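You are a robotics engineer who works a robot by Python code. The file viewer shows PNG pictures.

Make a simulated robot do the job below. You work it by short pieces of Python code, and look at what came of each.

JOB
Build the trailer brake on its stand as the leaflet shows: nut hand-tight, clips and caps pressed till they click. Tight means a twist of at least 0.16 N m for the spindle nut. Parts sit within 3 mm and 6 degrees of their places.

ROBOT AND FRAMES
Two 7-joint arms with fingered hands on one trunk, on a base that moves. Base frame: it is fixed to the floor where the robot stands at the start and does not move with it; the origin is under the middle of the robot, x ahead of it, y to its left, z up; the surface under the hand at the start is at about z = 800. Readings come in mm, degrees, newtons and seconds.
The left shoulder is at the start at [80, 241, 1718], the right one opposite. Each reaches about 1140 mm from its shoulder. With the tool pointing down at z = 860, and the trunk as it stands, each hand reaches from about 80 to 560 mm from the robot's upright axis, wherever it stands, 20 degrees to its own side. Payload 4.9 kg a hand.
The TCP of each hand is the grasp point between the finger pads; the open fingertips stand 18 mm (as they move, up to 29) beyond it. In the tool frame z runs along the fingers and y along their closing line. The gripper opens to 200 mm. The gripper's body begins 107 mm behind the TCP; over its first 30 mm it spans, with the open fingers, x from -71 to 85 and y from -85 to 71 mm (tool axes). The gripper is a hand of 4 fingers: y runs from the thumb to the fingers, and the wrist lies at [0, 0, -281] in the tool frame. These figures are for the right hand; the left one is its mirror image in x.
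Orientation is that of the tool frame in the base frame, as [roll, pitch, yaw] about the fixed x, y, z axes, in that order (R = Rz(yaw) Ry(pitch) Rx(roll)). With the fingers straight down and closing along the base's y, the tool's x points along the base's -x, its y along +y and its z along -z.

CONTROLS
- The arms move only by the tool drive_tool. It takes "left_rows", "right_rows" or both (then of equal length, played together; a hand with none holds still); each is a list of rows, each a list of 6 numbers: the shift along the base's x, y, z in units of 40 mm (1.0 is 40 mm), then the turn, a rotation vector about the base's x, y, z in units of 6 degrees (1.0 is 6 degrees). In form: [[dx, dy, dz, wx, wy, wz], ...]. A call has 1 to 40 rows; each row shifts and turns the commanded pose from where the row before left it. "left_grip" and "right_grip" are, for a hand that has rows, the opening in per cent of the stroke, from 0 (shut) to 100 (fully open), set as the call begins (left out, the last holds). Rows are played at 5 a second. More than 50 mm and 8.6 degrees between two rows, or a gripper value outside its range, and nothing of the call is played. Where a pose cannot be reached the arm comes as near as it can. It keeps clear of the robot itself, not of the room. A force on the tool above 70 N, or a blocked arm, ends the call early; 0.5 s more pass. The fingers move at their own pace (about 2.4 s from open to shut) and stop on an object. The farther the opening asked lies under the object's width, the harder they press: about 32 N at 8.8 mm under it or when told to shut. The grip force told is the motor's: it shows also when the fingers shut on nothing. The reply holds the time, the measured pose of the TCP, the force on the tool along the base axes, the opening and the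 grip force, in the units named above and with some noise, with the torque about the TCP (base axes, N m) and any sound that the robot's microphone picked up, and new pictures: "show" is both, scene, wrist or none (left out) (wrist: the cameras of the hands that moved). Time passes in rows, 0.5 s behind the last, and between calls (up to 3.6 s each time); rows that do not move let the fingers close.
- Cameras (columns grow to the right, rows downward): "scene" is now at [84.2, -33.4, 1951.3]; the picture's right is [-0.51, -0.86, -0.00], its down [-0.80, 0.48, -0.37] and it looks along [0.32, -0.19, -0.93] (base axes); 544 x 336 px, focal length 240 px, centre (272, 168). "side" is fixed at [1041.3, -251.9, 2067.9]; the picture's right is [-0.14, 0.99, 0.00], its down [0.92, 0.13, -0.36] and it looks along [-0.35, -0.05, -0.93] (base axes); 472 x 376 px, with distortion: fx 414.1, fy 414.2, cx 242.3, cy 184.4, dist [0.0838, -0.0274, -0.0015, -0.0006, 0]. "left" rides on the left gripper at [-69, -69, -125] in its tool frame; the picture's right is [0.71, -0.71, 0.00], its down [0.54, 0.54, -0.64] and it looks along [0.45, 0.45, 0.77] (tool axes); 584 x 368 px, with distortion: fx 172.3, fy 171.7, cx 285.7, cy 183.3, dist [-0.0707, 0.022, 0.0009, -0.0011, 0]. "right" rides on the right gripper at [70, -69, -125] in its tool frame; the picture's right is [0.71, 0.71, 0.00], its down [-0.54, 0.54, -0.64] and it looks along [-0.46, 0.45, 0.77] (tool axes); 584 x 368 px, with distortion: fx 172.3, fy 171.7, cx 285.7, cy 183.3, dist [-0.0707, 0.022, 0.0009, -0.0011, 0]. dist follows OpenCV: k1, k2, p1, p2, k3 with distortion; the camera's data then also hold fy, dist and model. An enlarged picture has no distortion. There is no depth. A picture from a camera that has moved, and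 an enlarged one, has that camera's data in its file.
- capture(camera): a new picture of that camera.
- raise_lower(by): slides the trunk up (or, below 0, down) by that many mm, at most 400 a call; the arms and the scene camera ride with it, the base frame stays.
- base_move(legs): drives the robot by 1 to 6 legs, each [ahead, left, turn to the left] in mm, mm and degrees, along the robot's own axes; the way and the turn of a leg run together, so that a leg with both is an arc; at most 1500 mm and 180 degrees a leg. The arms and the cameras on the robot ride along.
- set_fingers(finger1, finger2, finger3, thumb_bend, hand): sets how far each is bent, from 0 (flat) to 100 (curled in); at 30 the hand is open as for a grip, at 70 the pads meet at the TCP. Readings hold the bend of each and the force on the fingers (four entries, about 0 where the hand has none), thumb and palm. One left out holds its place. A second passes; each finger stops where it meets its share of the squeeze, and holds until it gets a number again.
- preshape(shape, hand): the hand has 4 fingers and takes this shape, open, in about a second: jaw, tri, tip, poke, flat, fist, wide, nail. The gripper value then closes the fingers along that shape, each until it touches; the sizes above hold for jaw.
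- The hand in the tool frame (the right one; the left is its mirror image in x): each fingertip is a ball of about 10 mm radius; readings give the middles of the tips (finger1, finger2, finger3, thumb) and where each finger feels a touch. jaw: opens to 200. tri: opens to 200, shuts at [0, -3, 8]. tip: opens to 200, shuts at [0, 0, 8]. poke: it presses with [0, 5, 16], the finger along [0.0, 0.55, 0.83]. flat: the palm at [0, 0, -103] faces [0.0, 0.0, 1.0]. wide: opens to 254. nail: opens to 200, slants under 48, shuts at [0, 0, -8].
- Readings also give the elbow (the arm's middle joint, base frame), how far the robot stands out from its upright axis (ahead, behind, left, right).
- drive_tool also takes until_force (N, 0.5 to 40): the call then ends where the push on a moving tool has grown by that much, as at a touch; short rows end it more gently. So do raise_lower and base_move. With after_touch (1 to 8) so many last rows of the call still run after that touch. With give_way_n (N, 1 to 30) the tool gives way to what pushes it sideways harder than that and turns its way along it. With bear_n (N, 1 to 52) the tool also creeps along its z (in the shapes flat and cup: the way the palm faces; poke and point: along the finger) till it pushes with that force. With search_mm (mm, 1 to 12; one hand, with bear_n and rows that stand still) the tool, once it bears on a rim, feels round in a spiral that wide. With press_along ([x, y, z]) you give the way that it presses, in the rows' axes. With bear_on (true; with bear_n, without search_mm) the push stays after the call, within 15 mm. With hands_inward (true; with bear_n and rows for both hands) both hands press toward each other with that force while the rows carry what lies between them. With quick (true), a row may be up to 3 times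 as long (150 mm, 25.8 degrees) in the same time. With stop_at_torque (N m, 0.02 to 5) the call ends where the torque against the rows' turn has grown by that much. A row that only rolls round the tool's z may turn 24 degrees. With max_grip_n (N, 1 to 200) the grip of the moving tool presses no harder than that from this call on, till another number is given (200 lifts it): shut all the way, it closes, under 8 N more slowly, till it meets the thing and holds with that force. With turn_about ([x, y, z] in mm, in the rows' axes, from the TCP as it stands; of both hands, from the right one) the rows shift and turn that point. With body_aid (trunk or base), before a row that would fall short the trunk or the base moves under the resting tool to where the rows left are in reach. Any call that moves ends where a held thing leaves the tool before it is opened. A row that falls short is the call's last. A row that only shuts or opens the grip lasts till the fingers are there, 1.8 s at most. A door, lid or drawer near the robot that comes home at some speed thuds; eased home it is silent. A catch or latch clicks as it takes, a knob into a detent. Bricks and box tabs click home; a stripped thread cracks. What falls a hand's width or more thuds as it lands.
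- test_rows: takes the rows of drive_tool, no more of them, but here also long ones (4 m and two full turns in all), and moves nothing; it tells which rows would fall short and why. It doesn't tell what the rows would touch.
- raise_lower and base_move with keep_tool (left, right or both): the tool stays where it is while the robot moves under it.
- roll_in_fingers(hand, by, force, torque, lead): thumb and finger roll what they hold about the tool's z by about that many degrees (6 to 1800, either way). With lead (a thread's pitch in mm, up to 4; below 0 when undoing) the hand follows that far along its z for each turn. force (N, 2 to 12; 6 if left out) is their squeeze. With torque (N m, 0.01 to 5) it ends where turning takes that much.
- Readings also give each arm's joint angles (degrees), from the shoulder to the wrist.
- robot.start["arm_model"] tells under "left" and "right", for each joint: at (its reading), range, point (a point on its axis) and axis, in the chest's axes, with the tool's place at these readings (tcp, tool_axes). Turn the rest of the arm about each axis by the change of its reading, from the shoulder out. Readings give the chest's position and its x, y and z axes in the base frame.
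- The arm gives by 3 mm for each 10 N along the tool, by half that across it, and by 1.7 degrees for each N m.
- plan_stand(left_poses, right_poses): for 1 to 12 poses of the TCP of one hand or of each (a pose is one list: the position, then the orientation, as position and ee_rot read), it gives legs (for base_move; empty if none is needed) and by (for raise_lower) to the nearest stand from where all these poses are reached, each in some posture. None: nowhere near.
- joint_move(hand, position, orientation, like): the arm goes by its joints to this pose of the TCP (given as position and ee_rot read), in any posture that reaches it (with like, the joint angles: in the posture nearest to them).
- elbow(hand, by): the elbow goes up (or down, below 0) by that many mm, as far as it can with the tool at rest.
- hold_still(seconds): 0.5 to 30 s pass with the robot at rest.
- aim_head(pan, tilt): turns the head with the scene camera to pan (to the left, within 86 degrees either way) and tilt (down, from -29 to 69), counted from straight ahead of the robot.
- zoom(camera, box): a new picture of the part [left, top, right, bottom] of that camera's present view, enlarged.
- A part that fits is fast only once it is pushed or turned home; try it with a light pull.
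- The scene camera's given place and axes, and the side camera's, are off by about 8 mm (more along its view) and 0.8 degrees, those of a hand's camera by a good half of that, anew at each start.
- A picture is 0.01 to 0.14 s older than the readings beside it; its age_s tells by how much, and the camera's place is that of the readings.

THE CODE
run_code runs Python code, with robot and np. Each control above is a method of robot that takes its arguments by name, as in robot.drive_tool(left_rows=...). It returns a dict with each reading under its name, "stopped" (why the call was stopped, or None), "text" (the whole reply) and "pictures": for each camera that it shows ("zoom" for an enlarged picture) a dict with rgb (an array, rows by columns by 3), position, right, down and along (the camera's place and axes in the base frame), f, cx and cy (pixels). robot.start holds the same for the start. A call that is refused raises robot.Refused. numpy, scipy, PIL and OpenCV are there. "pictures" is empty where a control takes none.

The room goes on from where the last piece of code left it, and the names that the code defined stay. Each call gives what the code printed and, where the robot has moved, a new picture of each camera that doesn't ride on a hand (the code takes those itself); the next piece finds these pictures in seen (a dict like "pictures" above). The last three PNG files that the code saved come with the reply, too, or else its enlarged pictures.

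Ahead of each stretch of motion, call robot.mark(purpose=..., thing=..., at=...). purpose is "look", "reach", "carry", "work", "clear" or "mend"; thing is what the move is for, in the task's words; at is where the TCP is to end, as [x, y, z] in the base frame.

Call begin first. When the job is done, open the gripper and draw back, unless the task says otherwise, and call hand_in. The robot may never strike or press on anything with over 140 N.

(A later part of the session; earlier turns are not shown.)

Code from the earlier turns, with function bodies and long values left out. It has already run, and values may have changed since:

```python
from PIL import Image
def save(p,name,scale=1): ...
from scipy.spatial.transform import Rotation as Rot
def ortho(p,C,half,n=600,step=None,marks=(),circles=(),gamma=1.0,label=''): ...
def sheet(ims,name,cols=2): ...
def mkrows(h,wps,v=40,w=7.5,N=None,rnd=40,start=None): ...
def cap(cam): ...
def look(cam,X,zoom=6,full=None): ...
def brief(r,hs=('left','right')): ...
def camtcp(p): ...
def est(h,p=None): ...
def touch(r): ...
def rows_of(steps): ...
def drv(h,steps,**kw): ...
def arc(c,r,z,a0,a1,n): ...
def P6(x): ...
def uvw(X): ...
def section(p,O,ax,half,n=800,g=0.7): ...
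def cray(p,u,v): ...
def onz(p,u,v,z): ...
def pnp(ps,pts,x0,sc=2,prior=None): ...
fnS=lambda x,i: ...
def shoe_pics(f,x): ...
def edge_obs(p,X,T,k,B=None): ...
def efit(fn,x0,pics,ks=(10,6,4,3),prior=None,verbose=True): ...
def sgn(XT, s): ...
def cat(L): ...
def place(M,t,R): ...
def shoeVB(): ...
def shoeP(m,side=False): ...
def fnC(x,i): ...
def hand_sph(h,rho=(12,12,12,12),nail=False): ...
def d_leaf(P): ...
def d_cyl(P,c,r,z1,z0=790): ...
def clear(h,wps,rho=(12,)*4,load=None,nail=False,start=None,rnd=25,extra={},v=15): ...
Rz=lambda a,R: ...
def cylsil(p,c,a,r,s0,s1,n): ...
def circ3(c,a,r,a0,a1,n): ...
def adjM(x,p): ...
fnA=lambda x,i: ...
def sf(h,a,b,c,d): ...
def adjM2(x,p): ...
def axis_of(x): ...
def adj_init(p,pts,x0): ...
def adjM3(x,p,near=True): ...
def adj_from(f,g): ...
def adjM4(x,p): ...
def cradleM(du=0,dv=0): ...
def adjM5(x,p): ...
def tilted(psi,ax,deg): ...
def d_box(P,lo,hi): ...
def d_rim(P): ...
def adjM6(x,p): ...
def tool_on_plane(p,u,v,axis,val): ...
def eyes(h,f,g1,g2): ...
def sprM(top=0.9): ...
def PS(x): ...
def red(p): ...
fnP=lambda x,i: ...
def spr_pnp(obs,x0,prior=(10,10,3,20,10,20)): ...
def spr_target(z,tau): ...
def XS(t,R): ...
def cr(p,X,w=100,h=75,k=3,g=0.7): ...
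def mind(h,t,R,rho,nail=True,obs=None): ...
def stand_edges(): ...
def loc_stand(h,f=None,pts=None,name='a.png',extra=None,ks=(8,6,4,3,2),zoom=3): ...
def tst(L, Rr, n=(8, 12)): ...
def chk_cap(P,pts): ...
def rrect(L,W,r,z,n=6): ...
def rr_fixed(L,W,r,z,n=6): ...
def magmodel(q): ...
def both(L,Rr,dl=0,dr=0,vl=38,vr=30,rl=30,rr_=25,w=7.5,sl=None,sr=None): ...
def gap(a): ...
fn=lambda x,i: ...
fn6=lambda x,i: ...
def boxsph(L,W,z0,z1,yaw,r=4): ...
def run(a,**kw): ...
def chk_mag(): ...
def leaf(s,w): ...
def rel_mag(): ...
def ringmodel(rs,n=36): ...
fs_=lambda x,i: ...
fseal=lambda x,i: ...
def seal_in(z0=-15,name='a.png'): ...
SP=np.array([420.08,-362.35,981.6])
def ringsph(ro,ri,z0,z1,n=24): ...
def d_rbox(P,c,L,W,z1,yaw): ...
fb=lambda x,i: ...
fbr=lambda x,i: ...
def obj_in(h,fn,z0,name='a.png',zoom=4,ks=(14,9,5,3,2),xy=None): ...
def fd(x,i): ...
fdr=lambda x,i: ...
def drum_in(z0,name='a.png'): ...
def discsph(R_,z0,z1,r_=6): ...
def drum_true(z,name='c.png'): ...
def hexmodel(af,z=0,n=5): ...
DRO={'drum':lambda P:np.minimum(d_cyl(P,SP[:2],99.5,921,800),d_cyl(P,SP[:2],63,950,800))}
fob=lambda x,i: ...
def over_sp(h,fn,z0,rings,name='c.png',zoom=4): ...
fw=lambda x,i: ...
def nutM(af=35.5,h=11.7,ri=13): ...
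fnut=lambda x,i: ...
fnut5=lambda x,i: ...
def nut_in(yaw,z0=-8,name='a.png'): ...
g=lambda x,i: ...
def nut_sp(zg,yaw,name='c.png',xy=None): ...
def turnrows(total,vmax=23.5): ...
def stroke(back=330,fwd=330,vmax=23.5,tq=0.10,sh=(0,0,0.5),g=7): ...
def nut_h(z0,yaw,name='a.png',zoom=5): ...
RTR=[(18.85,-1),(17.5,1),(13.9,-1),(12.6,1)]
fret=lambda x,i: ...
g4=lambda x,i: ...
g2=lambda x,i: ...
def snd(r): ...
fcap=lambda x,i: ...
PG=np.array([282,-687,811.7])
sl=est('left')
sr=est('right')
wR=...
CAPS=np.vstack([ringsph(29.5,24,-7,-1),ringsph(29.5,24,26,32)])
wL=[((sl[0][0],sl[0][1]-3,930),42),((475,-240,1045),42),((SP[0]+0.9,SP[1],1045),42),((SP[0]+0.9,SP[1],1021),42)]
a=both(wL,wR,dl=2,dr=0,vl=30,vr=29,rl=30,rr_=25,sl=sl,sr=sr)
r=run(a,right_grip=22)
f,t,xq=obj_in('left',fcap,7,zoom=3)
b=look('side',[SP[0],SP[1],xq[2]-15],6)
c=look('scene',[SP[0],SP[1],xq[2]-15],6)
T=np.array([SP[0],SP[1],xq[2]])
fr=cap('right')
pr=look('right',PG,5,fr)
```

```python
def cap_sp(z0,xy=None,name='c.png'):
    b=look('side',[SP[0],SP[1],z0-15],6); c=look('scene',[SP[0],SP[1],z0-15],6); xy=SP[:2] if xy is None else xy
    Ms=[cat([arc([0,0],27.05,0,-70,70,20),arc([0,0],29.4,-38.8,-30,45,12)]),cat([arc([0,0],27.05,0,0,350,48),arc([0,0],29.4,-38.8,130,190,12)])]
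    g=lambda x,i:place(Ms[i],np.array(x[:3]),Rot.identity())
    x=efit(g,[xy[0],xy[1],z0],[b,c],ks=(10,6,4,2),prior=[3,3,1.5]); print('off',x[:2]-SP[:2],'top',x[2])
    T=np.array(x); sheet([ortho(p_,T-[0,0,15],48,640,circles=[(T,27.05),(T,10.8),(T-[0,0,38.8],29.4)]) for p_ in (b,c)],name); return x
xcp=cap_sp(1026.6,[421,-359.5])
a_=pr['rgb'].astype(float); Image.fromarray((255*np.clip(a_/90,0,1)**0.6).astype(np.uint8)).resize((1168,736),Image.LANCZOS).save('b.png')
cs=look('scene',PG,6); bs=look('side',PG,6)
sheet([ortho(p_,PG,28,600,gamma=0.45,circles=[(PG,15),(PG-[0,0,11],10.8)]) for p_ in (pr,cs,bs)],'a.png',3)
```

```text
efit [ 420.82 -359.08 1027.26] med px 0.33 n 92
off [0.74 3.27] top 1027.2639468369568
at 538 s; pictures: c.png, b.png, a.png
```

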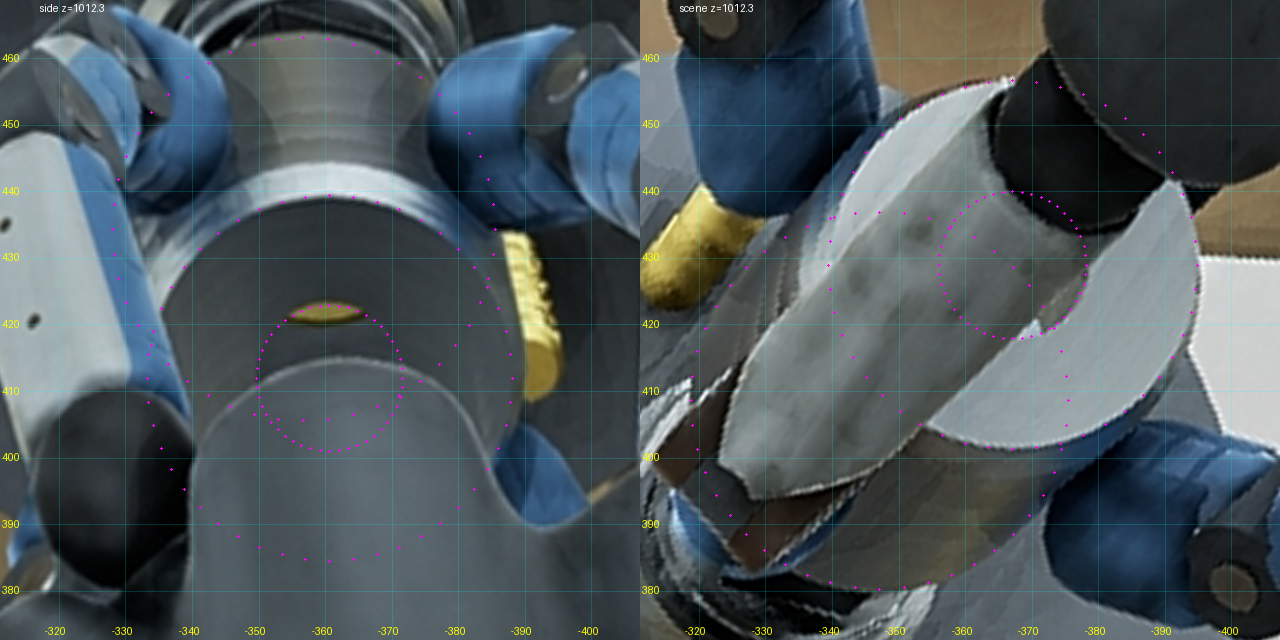

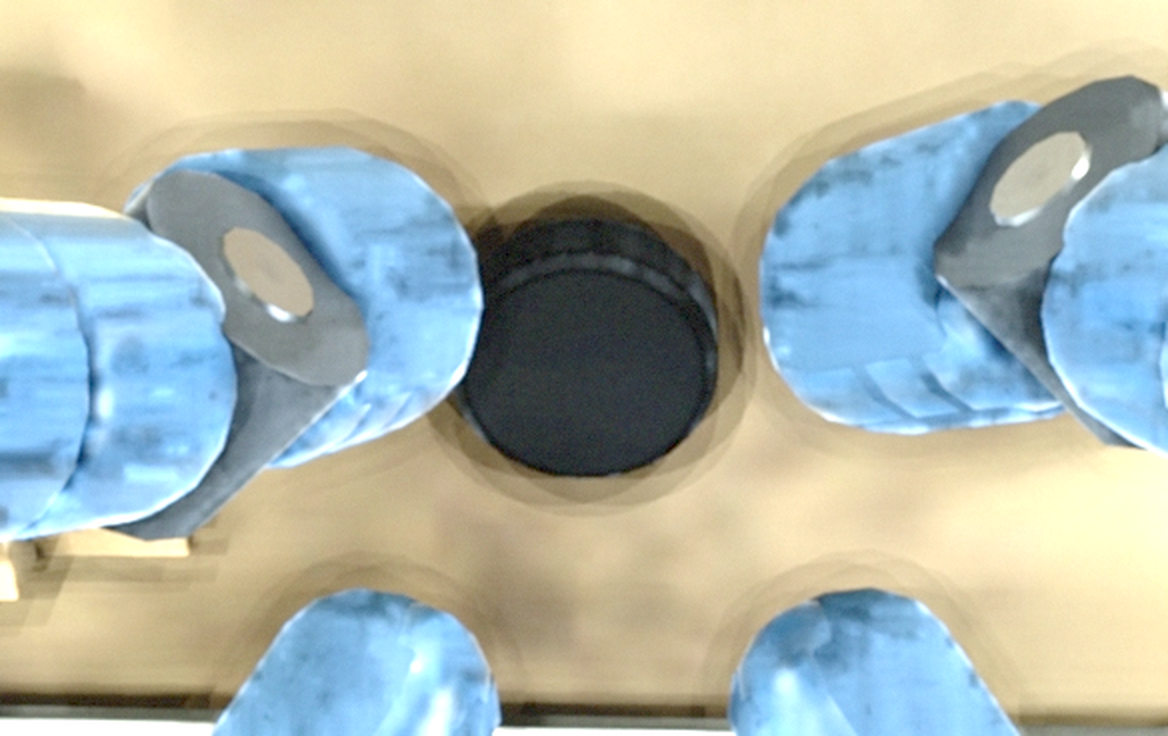

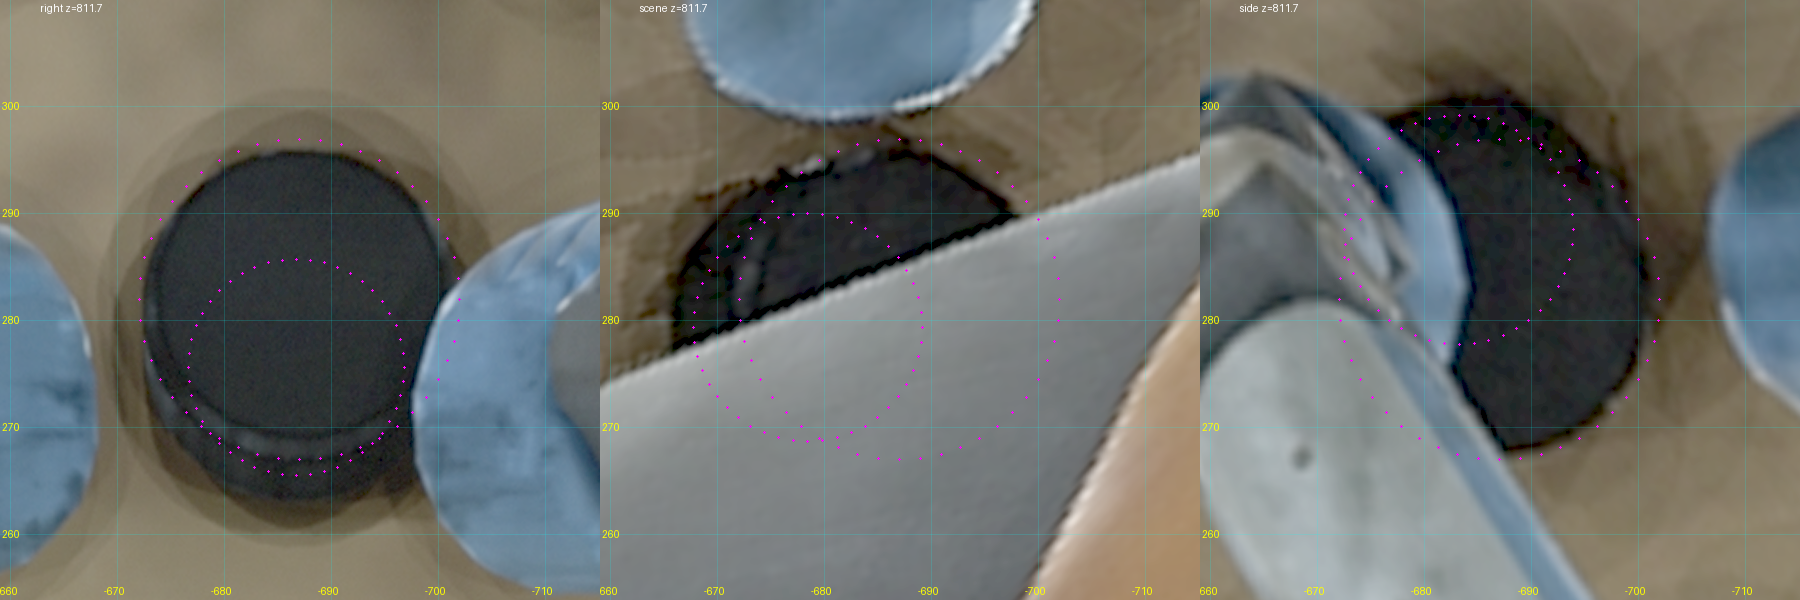

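```python
tr,_=camtcp(fr); dR=np.array([282.3,-686.8])-tr[:2]; print(tr,dR)
L=[[-0.4,-1.7,-2],[-0.3,-1.1,-4],[0,0,-6],[0,0,-7],[0,0,-6],[0,0,-4],[0,0,-2]]
zz=np.array([2,4,6,7,5,3.5,1.5]); zz=zz/zz.sum()*(tr[2]-823)
Rr_=[[dR[0]*w_,dR[1]*w_,-z_] for w_,z_ in zip([0.3,0.4,0.3,0,0,0,0],zz)]
r=run(dict(left_rows=rows_of(L),right_rows=rows_of(Rr_)),until_force=4)
xcp=cap_sp(996.3)
f,t,xq=obj_in('left',fcap,7,zoom=3)
```

```text
[ 280.22 -683.94  850.84] [ 2.08 -2.86]
  > left joints allow a turn about the tool's z of: [220.0, -130.0]
  > right joints allow a turn about the tool's z of: [210.0, -140.0]
t=540.2 left [421.1, -364.2, 989.3] [179.9, 0.1, 41.8] F [0.7, -0.7, -0.4] T [0.01, 0.03, -0.01] w 56.0 g 15.3
    bend [59.0, 60.0, 60.0, 59.0] ff [12.2, 12.4, 13.2, 0.0, 12.9, 0.0] tips [[-37.4, -0.6, 7.0], [-0.4, 35.2, 6.8], [34.8, -0.3, 8.8], [0.5, -37.1, 6.7]] j [-21.3, 67.6, -80.9, 81.4, 66.3, -94.8, 51.6] el [454.9, 49.4, 1251.7]
t=540.2 right [283.5, -689.3, 824.3] [179.7, -0.2, 133.2] F [-0.8, 0.5, -0.8] T [-0.01, 0.0, -0.02] w 45.0 g 0.0
    bend [61.0, 61.0, 61.0, 61.0] ff [0.0, 0.0, 0.0, 0.0, 0.0, 0.0] tips [[31.3, -0.1, 7.6], [-0.6, 31.6, 8.2], [-32.1, 0.5, 8.3], [0.3, -32.1, 8.9]] j [103.4, 93.8, -138.2, 106.7, 77.4, -42.9, -36.1] el [2.2, -684.6, 1415.1]
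left_touch: [[-30.0, -0.9, 6.5], [-1.0, 29.3, 7.0], [28.2, 0.3, 7.8], [1.0, -30.4, 7.0]]
efit [ 419.2  -362.64  996.51] med px 0.29 n 86
off [-0.88 -0.29] top 996.5103266878374
efit [ 419.42 -364.47  996.19   -0.6    -0.12] med px 0.15 n 77
left [ 420.11 -364.56  989.34] off [-0.69  0.09  6.85] tilt [-0.6  -0.12]
at 540 s; pictures: scene, side, c.png, a.png
```

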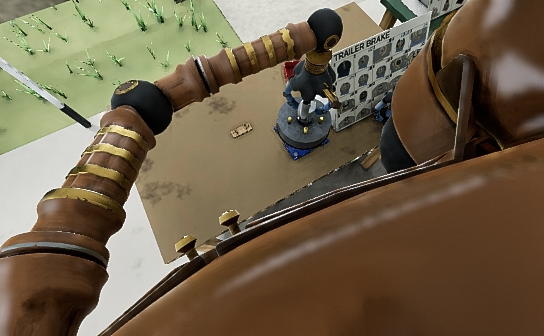

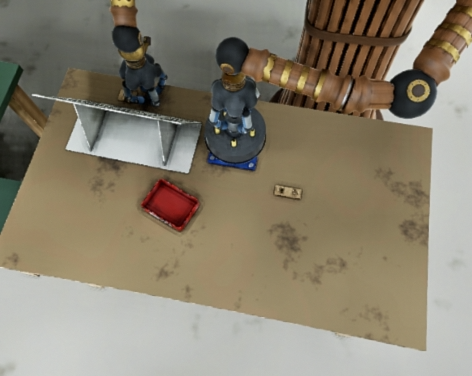

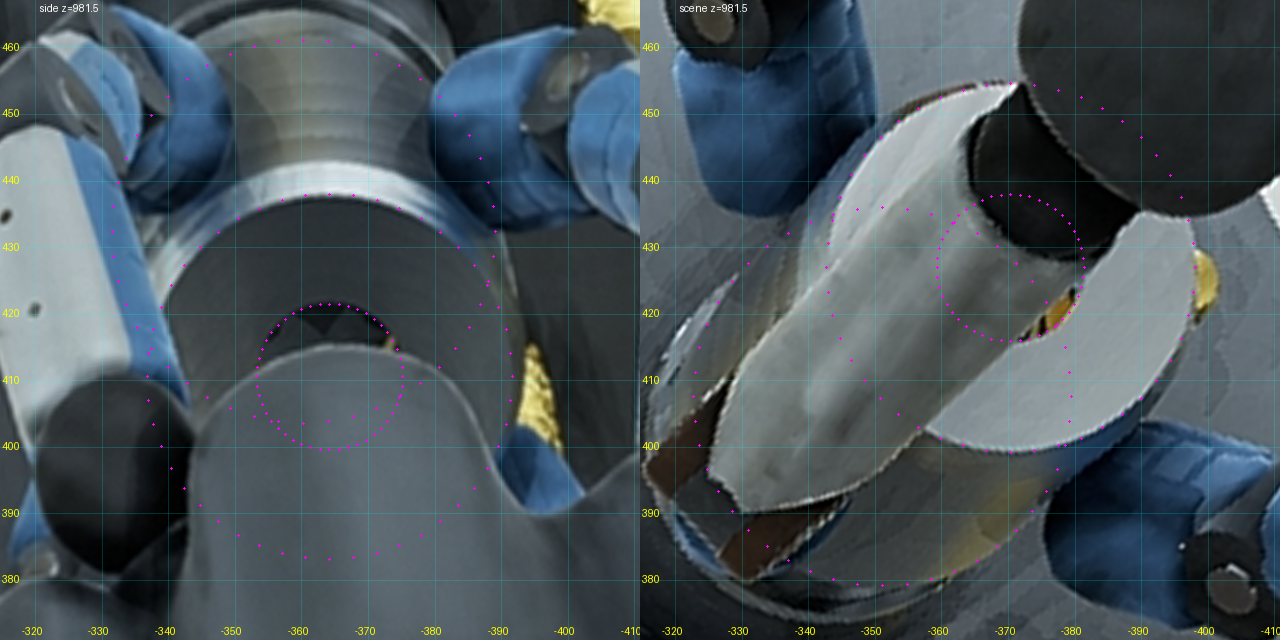

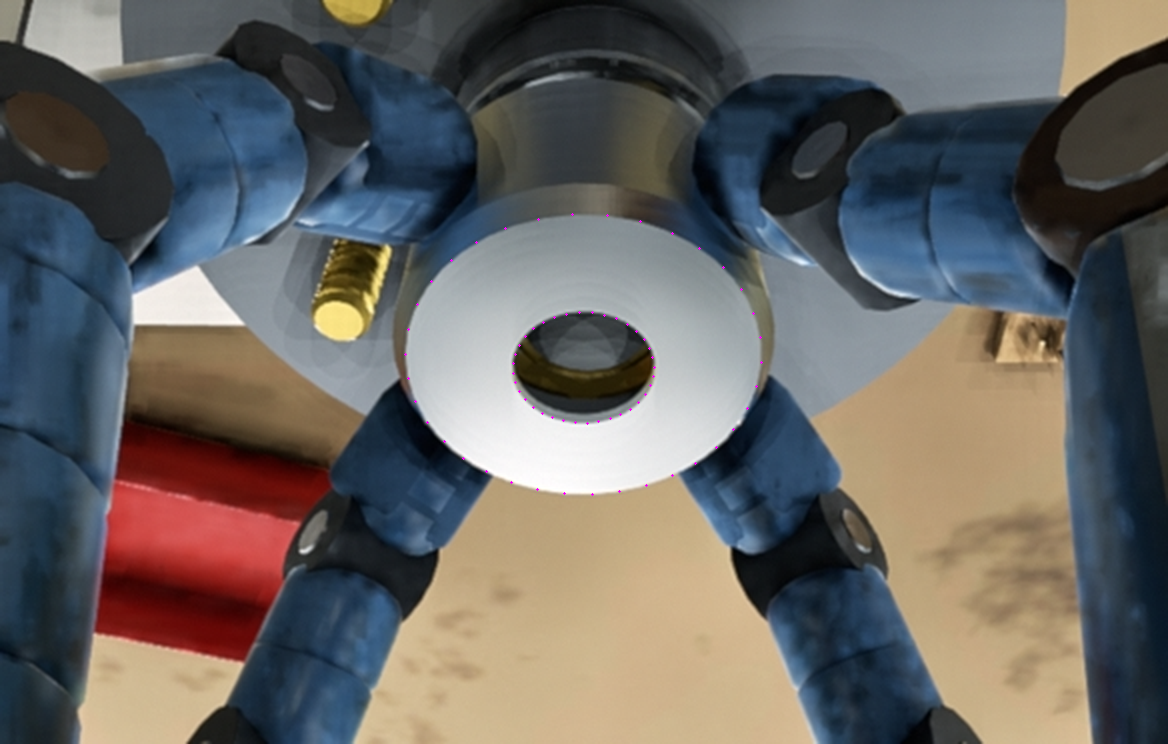

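```python
r=drv('left',[[0.6,0.6,-1],[0.2,0.2,-1.3]]+[[0,0,-1.5]]*9,until_force=4); snd(r)
f,t,xq=obj_in('left',fcap,7,zoom=3)
xcp=cap_sp(xq[2])
```

```text
STOPPED: stopped in row 10 (left hand): the force on the tool changed by as much as was asked; the commanded pose now lies on the row's line, as far along as the tool got
  > left joints allow a turn about the tool's z of: [220.0, -140.0]
  > stopped in row 10 (left hand): the force on the tool changed by as much as was asked; the commanded pose now lies on the row's line, as far along as the tool got
t=542.8 left [423.0, -362.8, 978.9] [179.9, 0.0, 41.8] F [1.0, 2.2, 0.8] T [0.03, -0.02, -0.02] w 56.6 g 14.7
    bend [59.0, 60.0, 60.0, 58.0] ff [12.9, 12.8, 14.4, 0.1, 14.7, 0.1] tips [[-36.4, -1.6, 7.3], [-0.4, 35.2, 6.8], [34.8, -0.3, 8.8], [0.0, -35.3, 7.3]] j [-21.4, 66.9, -81.2, 80.9, 65.7, -94.4, 51.3] el [452.6, 50.2, 1246.3]
left_touch: [[-30.4, -0.7, 6.4], [-1.0, 28.6, 6.7], [27.6, 0.3, 7.9], [1.5, -29.7, 7.1]]
[]
efit [ 418.48 -363.13  986.66   -0.13    0.06] med px 0.12 n 77
left [ 419.1  -363.15  979.62] off [-0.62  0.02  7.04] tilt [-0.13  0.06]
efit [ 419.6  -362.67  986.9 ] med px 0.22 n 86
off [-0.48 -0.32] top 986.8976966089206
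at 543 s; pictures: scene, side, a.png, c.png
```

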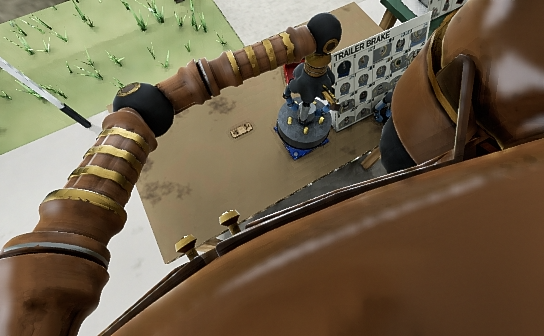

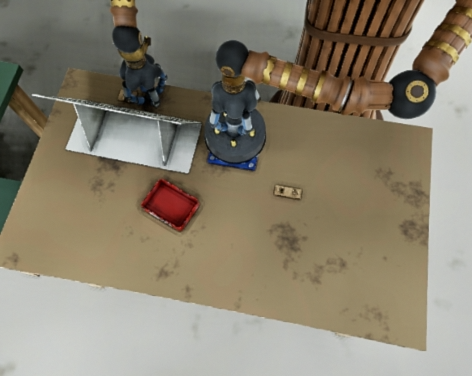

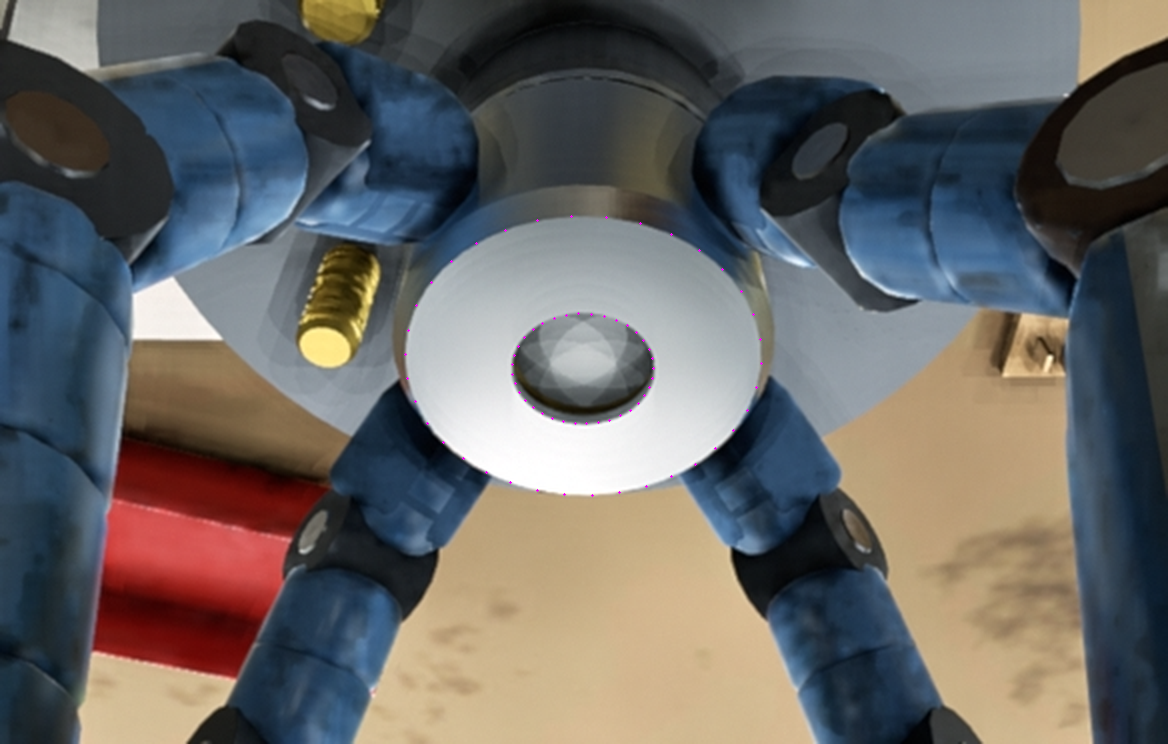

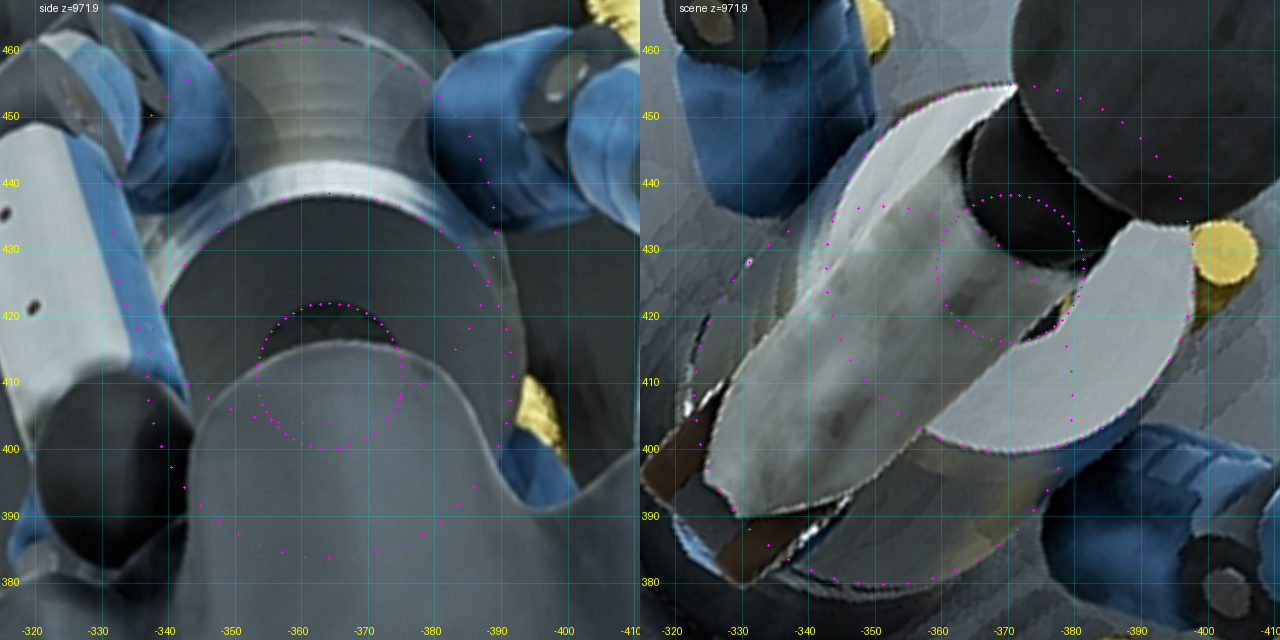

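```python
robot.mark(purpose='work',thing='grease cap',at=[420.5,-362.5,977])
r=drv('left',[[0.2,0.3,-1]]+[[0,0,-1]]*6,max_grip_n=22,until_force=16); snd(r)
f,t,xq=obj_in('left',fcap,7,zoom=3)
xcp=cap_sp(xq[2])
```

```text
> left joints allow a turn about the tool's z of: [220.0, -140.0]
  > heard: snap
t=544.6 left [421.1, -364.4, 977.6] [-180.0, 0.0, 41.7] F [-1.5, 4.0, 13.9] T [0.12, 0.02, -0.01] w 56.3 g 22.0
    bend [60.0, 60.0, 60.0, 59.0] ff [19.9, 19.0, 21.3, 0.0, 24.0, 0.0] tips [[-36.4, -1.6, 7.3], [-0.4, 35.2, 6.8], [34.9, 0.1, 6.9], [0.0, -35.3, 7.3]] j [-21.5, 66.7, -81.1, 80.5, 65.5, -94.3, 51.0] el [451.4, 49.7, 1244.8]
left_touch: [[-30.4, -1.3, 7.0], [-1.1, 28.1, 7.4], [28.4, -0.1, 6.9], [-0.1, -29.3, 7.2]]
['heard: snap']
efit [ 420.14 -362.44  985.63   -0.29   -0.24] med px 0.15 n 77
left [ 420.95 -362.66  977.78] off [-0.81  0.22  7.85] tilt [-0.29 -0.24]
efit [ 419.76 -362.24  985.87] med px 0.23 n 78
off [-0.32  0.11] top 985.8728247124343
at 545 s; pictures: scene, side, a.png, c.png
```

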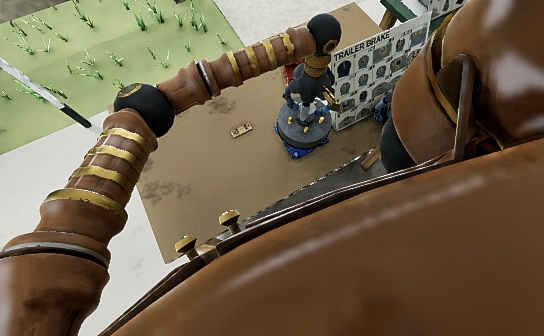

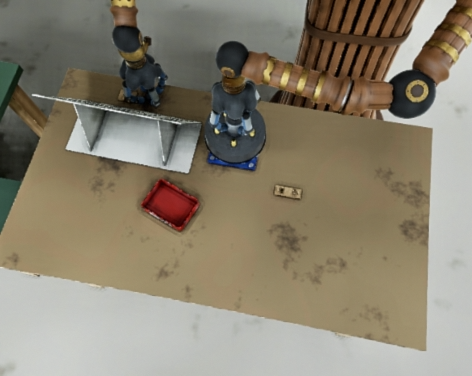

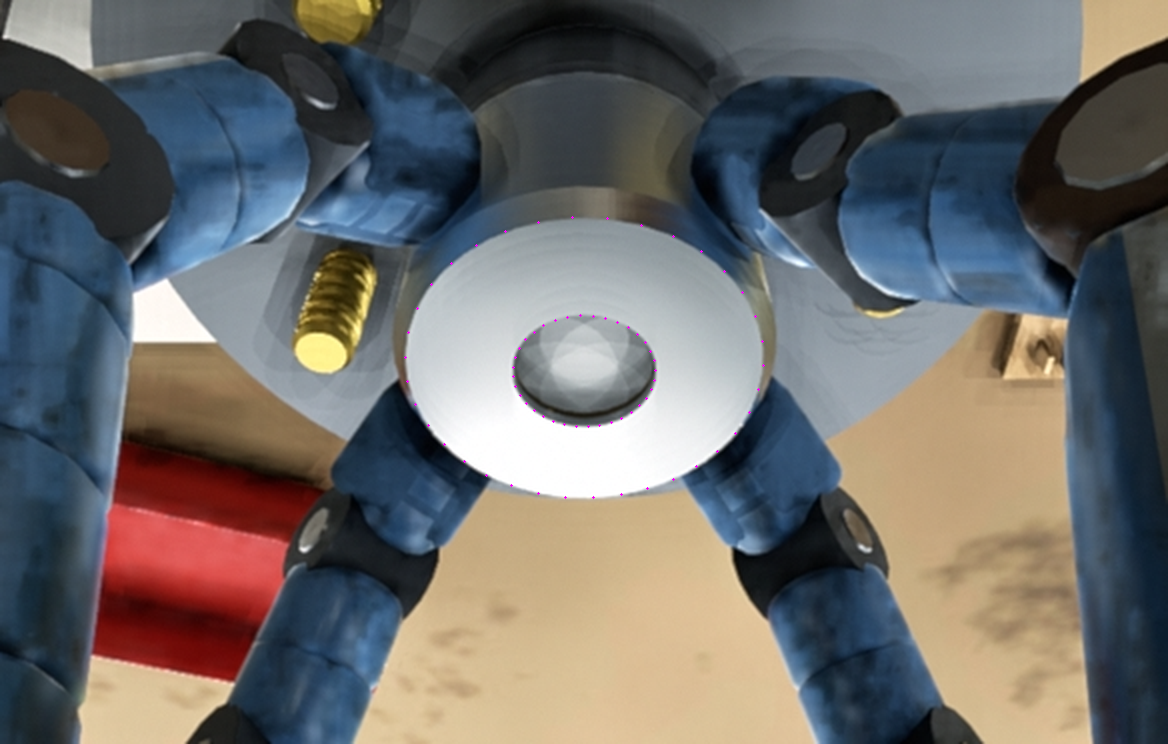

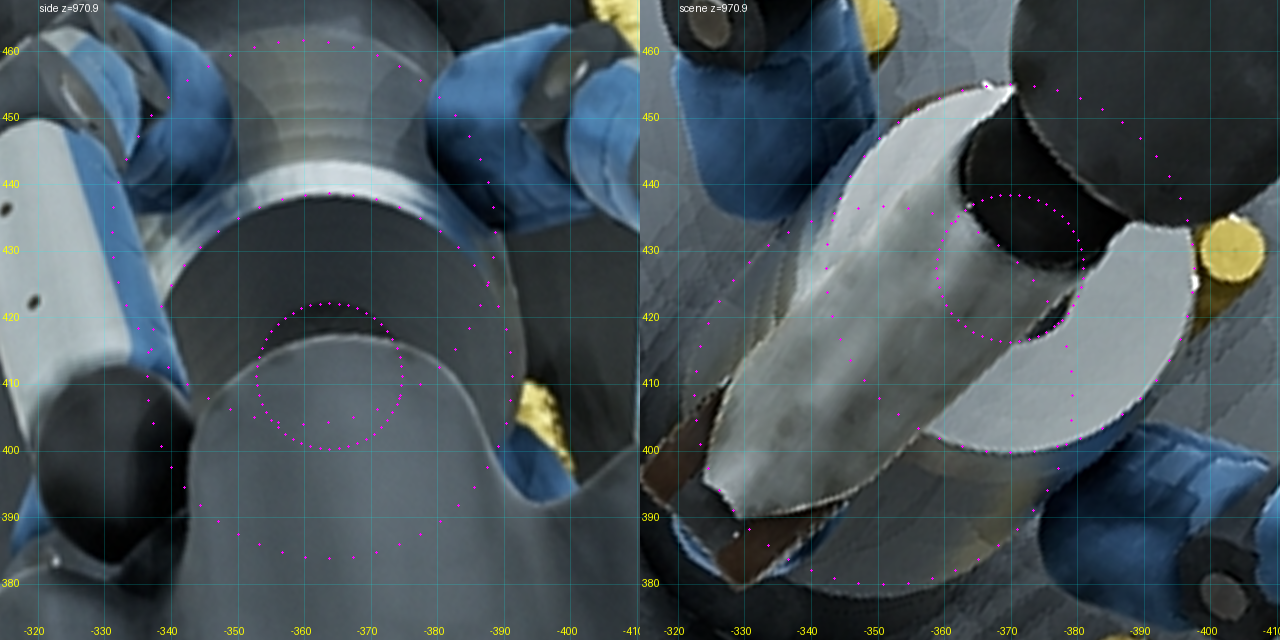

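```python
r=drv('left',[[0,0.3,2],[0,0.2,2],[0,0,1.4],[0,0,1.0],[0,0,0],[0,0,0]]); snd(r)
xcp=cap_sp(985.9)
PLG=cat([arc([0,0],13.6,0,-100,100,30),arc([0,0],14.2,-8.5,130,230,16)])
fpl=lambda x,i:place(PLG,*P6(list(x)+[0]))
fr=cap('right'); t,R=camtcp(fr); pr=look('right',PG,5,fr)
xp=efit(lambda x,i:fpl(list(x)+[0,0],i),[282.3,-686.8,811.7],[pr],ks=(14,8,4,2),prior=[4,4,0.7]); print(t,xp-t)
sheet([ortho(pr,xp,30,800,gamma=0.45,circles=[(xp,13.4),(xp-[0,0,1],14.2),(xp-[0,0,8.5],14.2)],marks=[[t[0],t[1],xp[2]]])],'a.png',1)
```

```text
> left joints allow a turn about the tool's z of: [220.0, -140.0]
t=545.9 left [421.8, -362.5, 978.5] [-180.0, 0.0, 41.7] F [0.2, 1.6, -0.9] T [0.05, -0.04, -0.03] w 56.1 g 21.9
    bend [60.0, 60.0, 60.0, 59.0] ff [19.4, 19.1, 20.4, 0.1, 21.5, 0.0] tips [[-36.4, -1.6, 7.3], [-0.4, 35.2, 6.8], [34.9, 0.1, 6.9], [0.0, -35.3, 7.3]] j [-21.4, 66.7, -81.0, 80.8, 65.4, -94.4, 51.2] el [449.8, 51.6, 1242.3]
left_touch: [[-30.2, -1.2, 7.1], [-0.2, 29.4, 6.9], [28.5, 0.7, 7.0], [0.6, -30.7, 7.1]]
[]
efit [ 419.68 -362.19  985.82] med px 0.19 n 76
off [-0.4   0.16] top 985.8247755015126
efit [ 272.7  -686.08  822.88] med px 0.28 n 36
[ 282.28 -687.87  824.94] [-9.58  1.78 -2.06]
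at 546 s; pictures: scene, side, c.png, a.png
```

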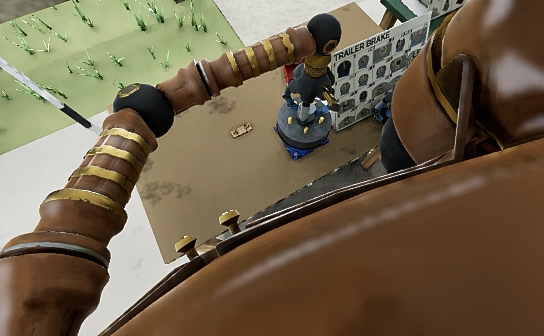

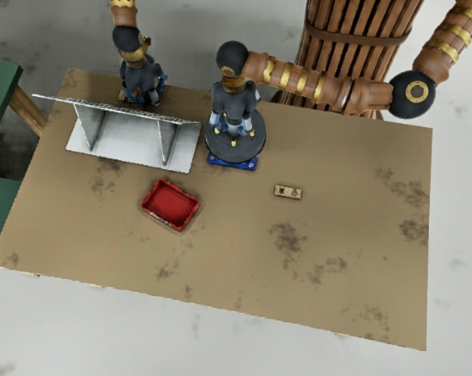

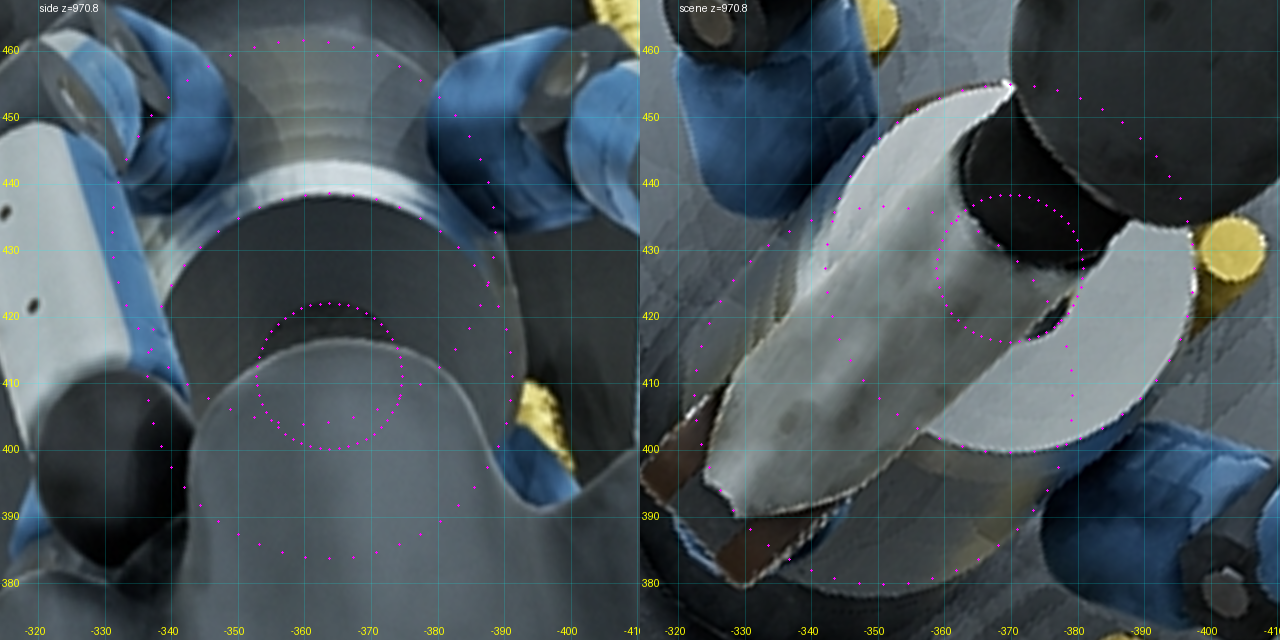

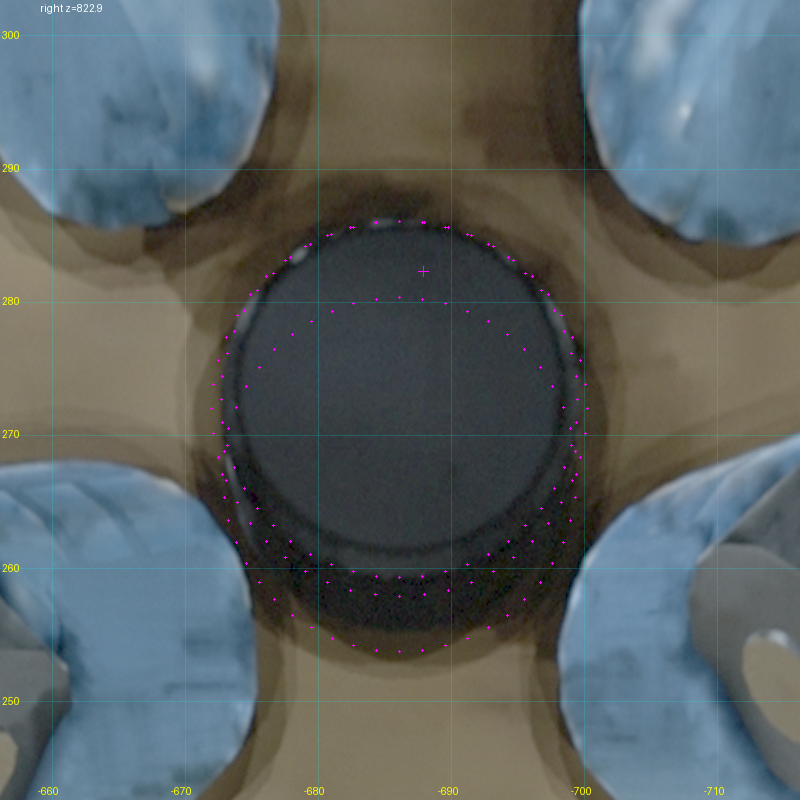

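```python
PZ=np.array([282.3,-686.5,811.7])
bs=look('side',PG,6)
sheet([ortho(p_,PZ,24,700,gamma=0.45,circles=[(PZ,13.3),(PZ-[0,0,1],14.3),(PZ-[0,0,8.5],14.3)],marks=[[t[0],t[1],PZ[2]]]) for p_ in (pr,bs)],'a.png',2)
```

```text
at 546 s; pictures: a.png
```

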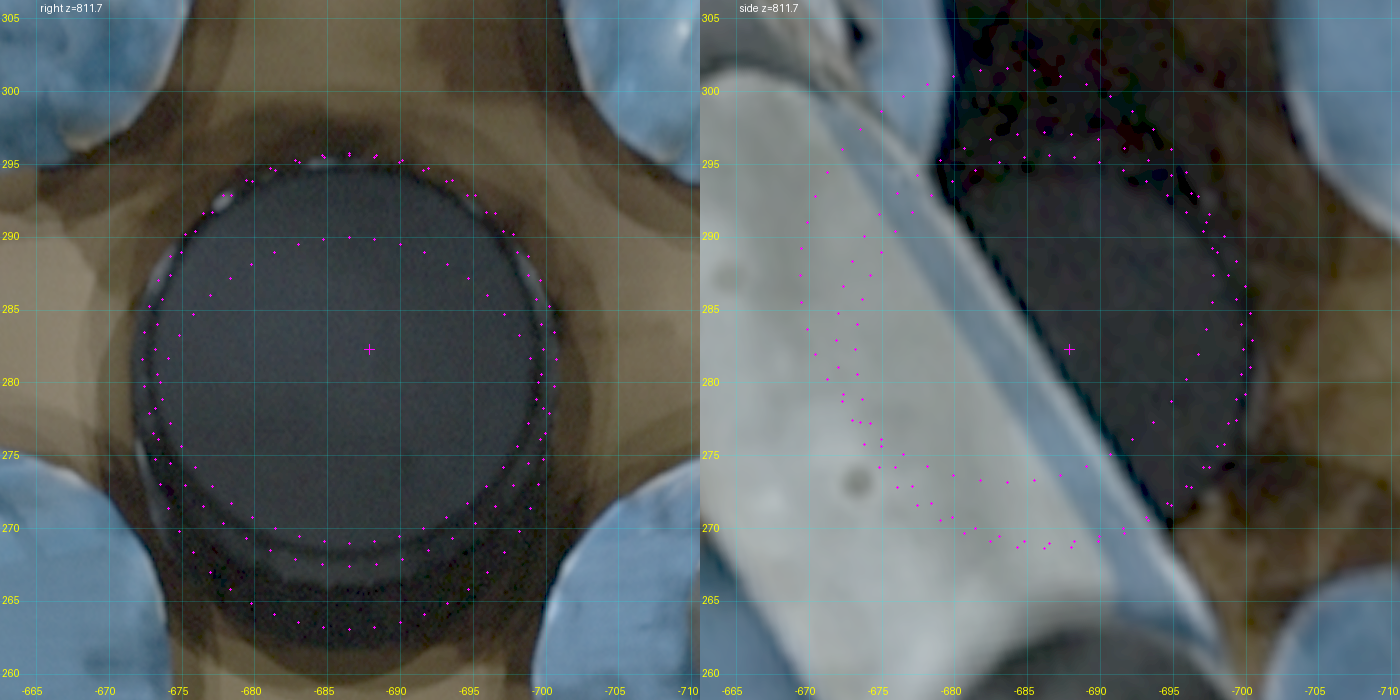

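```python
sl=est('left'); sr=est('right')
wL=[((sl[0][0],sl[0][1]+2,1030),42),((420,-250,1050),42),((410,-40,1040),42)]
clear('left',wL,rho=(110,)*4,extra=DRO,rnd=30)
A=[[0]*6]+mkrows('left',wL,34,7.5,rnd=30,start=sl)
B=rows_of([[0,0,0]]*(len(A)-3)+[[-0.3,0.9,-1.2],[-0.2,0.8,-1.2],[0,0,-0.6]])
robot.mark(purpose='clear',thing='grease cap',at=[410,-40,1040])
r=run(dict(left_rows=A,right_rows=B),left_grip=100)
b=look('side',[SP[0],SP[1],975],6); c=look('scene',[SP[0],SP[1],975],6)
CT=efit(lambda x,i:fcap(list(x)+[0,0],i),[419.7,-362.2,985.8],[b,c],ks=(8,5,3,2),prior=[3,3,2]); print(CT)
sheet([ortho(p_,CT-[0,0,12],48,640,circles=[(CT,27.05),(CT,10.8),(CT-[0,0,38.8],29.4)]) for p_ in (b,c)],'c.png')
robot.mark(purpose='reach',thing='rubber plug',at=[282,-686.5,819.5])
r=drv('right',[[0,0,-1],[0,0,-0.5],[0,0,0],[0,0,0]],bear_n=2.5)
fr=cap('right'); t,R=camtcp(fr); pr=look('right',PG,5,fr); print(t)
PZ=np.array([t[0],t[1],t[2]-7.6])
sheet([ortho(p_,PZ,24,700,gamma=0.45,circles=[(PZ,13.2),(PZ-[0,0,1],14.3),(PZ-[0,0,8.5],14.3)],marks=[PZ]) for p_ in (pr,)],'a.png',1)
```

```text
('hand', 'leaf') 43.7 tcp [ 421. -361. 1007.] pt [  0. 110. -18.]
('hand', 'spindle') 70.4 tcp [ 420. -289. 1043.] pt [  0. 110.   8.]
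('hand', 'shoes') 60.7 tcp [ 421. -362.  979.] pt [-110.    0.    8.]
('hand', 'pins') 75.9 tcp [ 421. -362.  979.] pt [110.   0.   8.]
('hand', 'drum') 39.4 tcp [ 421. -362.  979.] pt [-110.    0.    8.]
  > left joints allow a turn about the tool's z of: [230.0, -120.0]
  > right joints allow a turn about the tool's z of: [210.0, -140.0]
t=551.3 left [410.2, -41.6, 1039.5] [179.9, 0.0, 42.3] F [-0.4, 0.1, 0.1] T [-0.01, -0.04, -0.01] w 199.6 g 0.2
    bend [30.0, 30.0, 30.0, 30.0] ff [0.0, 0.0, 0.0, 0.0, 0.0, 0.0] tips [[-111.1, -0.6, 7.7], [-0.4, 109.3, 8.5], [109.5, 0.4, 7.2], [0.1, -109.8, 7.8]] j [22.6, 70.7, -94.0, 129.7, 72.4, -99.0, 58.7] el [483.7, 367.3, 1265.4]
t=551.3 right [282.0, -688.1, 821.4] [179.7, -0.2, 133.2] F [-0.7, 0.7, 0.2] T [0.02, -0.02, 0.03] w 45.0 g 0.1
    bend [61.0, 61.0, 61.0, 61.0] ff [0.0, 0.1, 0.1, 0.1, 0.0, 0.0] tips [[31.3, -0.1, 7.6], [-0.6, 31.6, 8.2], [-32.1, 0.5, 8.3], [0.3, -32.1, 8.9]] j [103.3, 93.3, -138.4, 106.6, 76.9, -42.8, -35.8] el [4.3, -683.2, 1411.9]
efit [ 419.89 -362.34  985.45] med px 0.16 n 146
[ 419.89 -362.34  985.45]
  > right joints allow a turn about the tool's z of: [210.0, -140.0]
t=552.6 right [283.6, -687.4, 819.1] [179.8, -0.1, 133.2] F [-0.4, -0.4, 3.3] T [-0.04, -0.02, 0.01] w 45.1 g 0.1
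    bend [61.0, 61.0, 61.0, 61.0] ff [0.9, 0.3, 1.1, 0.0, 1.2, 0.0] tips [[31.3, -0.1, 7.6], [-0.6, 31.6, 8.2], [-32.1, 0.5, 8.3], [0.3, -32.1, 8.9]] j [103.2, 93.0, -138.5, 106.3, 76.6, -42.7, -35.7] el [3.9, -682.0, 1406.6]
right_touch: [[30.5, -0.3, 19.8], [1.9, 29.8, 19.9], [-29.5, 0.5, 18.4], [-0.9, -32.7, 19.1]]
[ 281.82 -685.46  819.97]
at 553 s; pictures: scene, side, c.png, a.png
```

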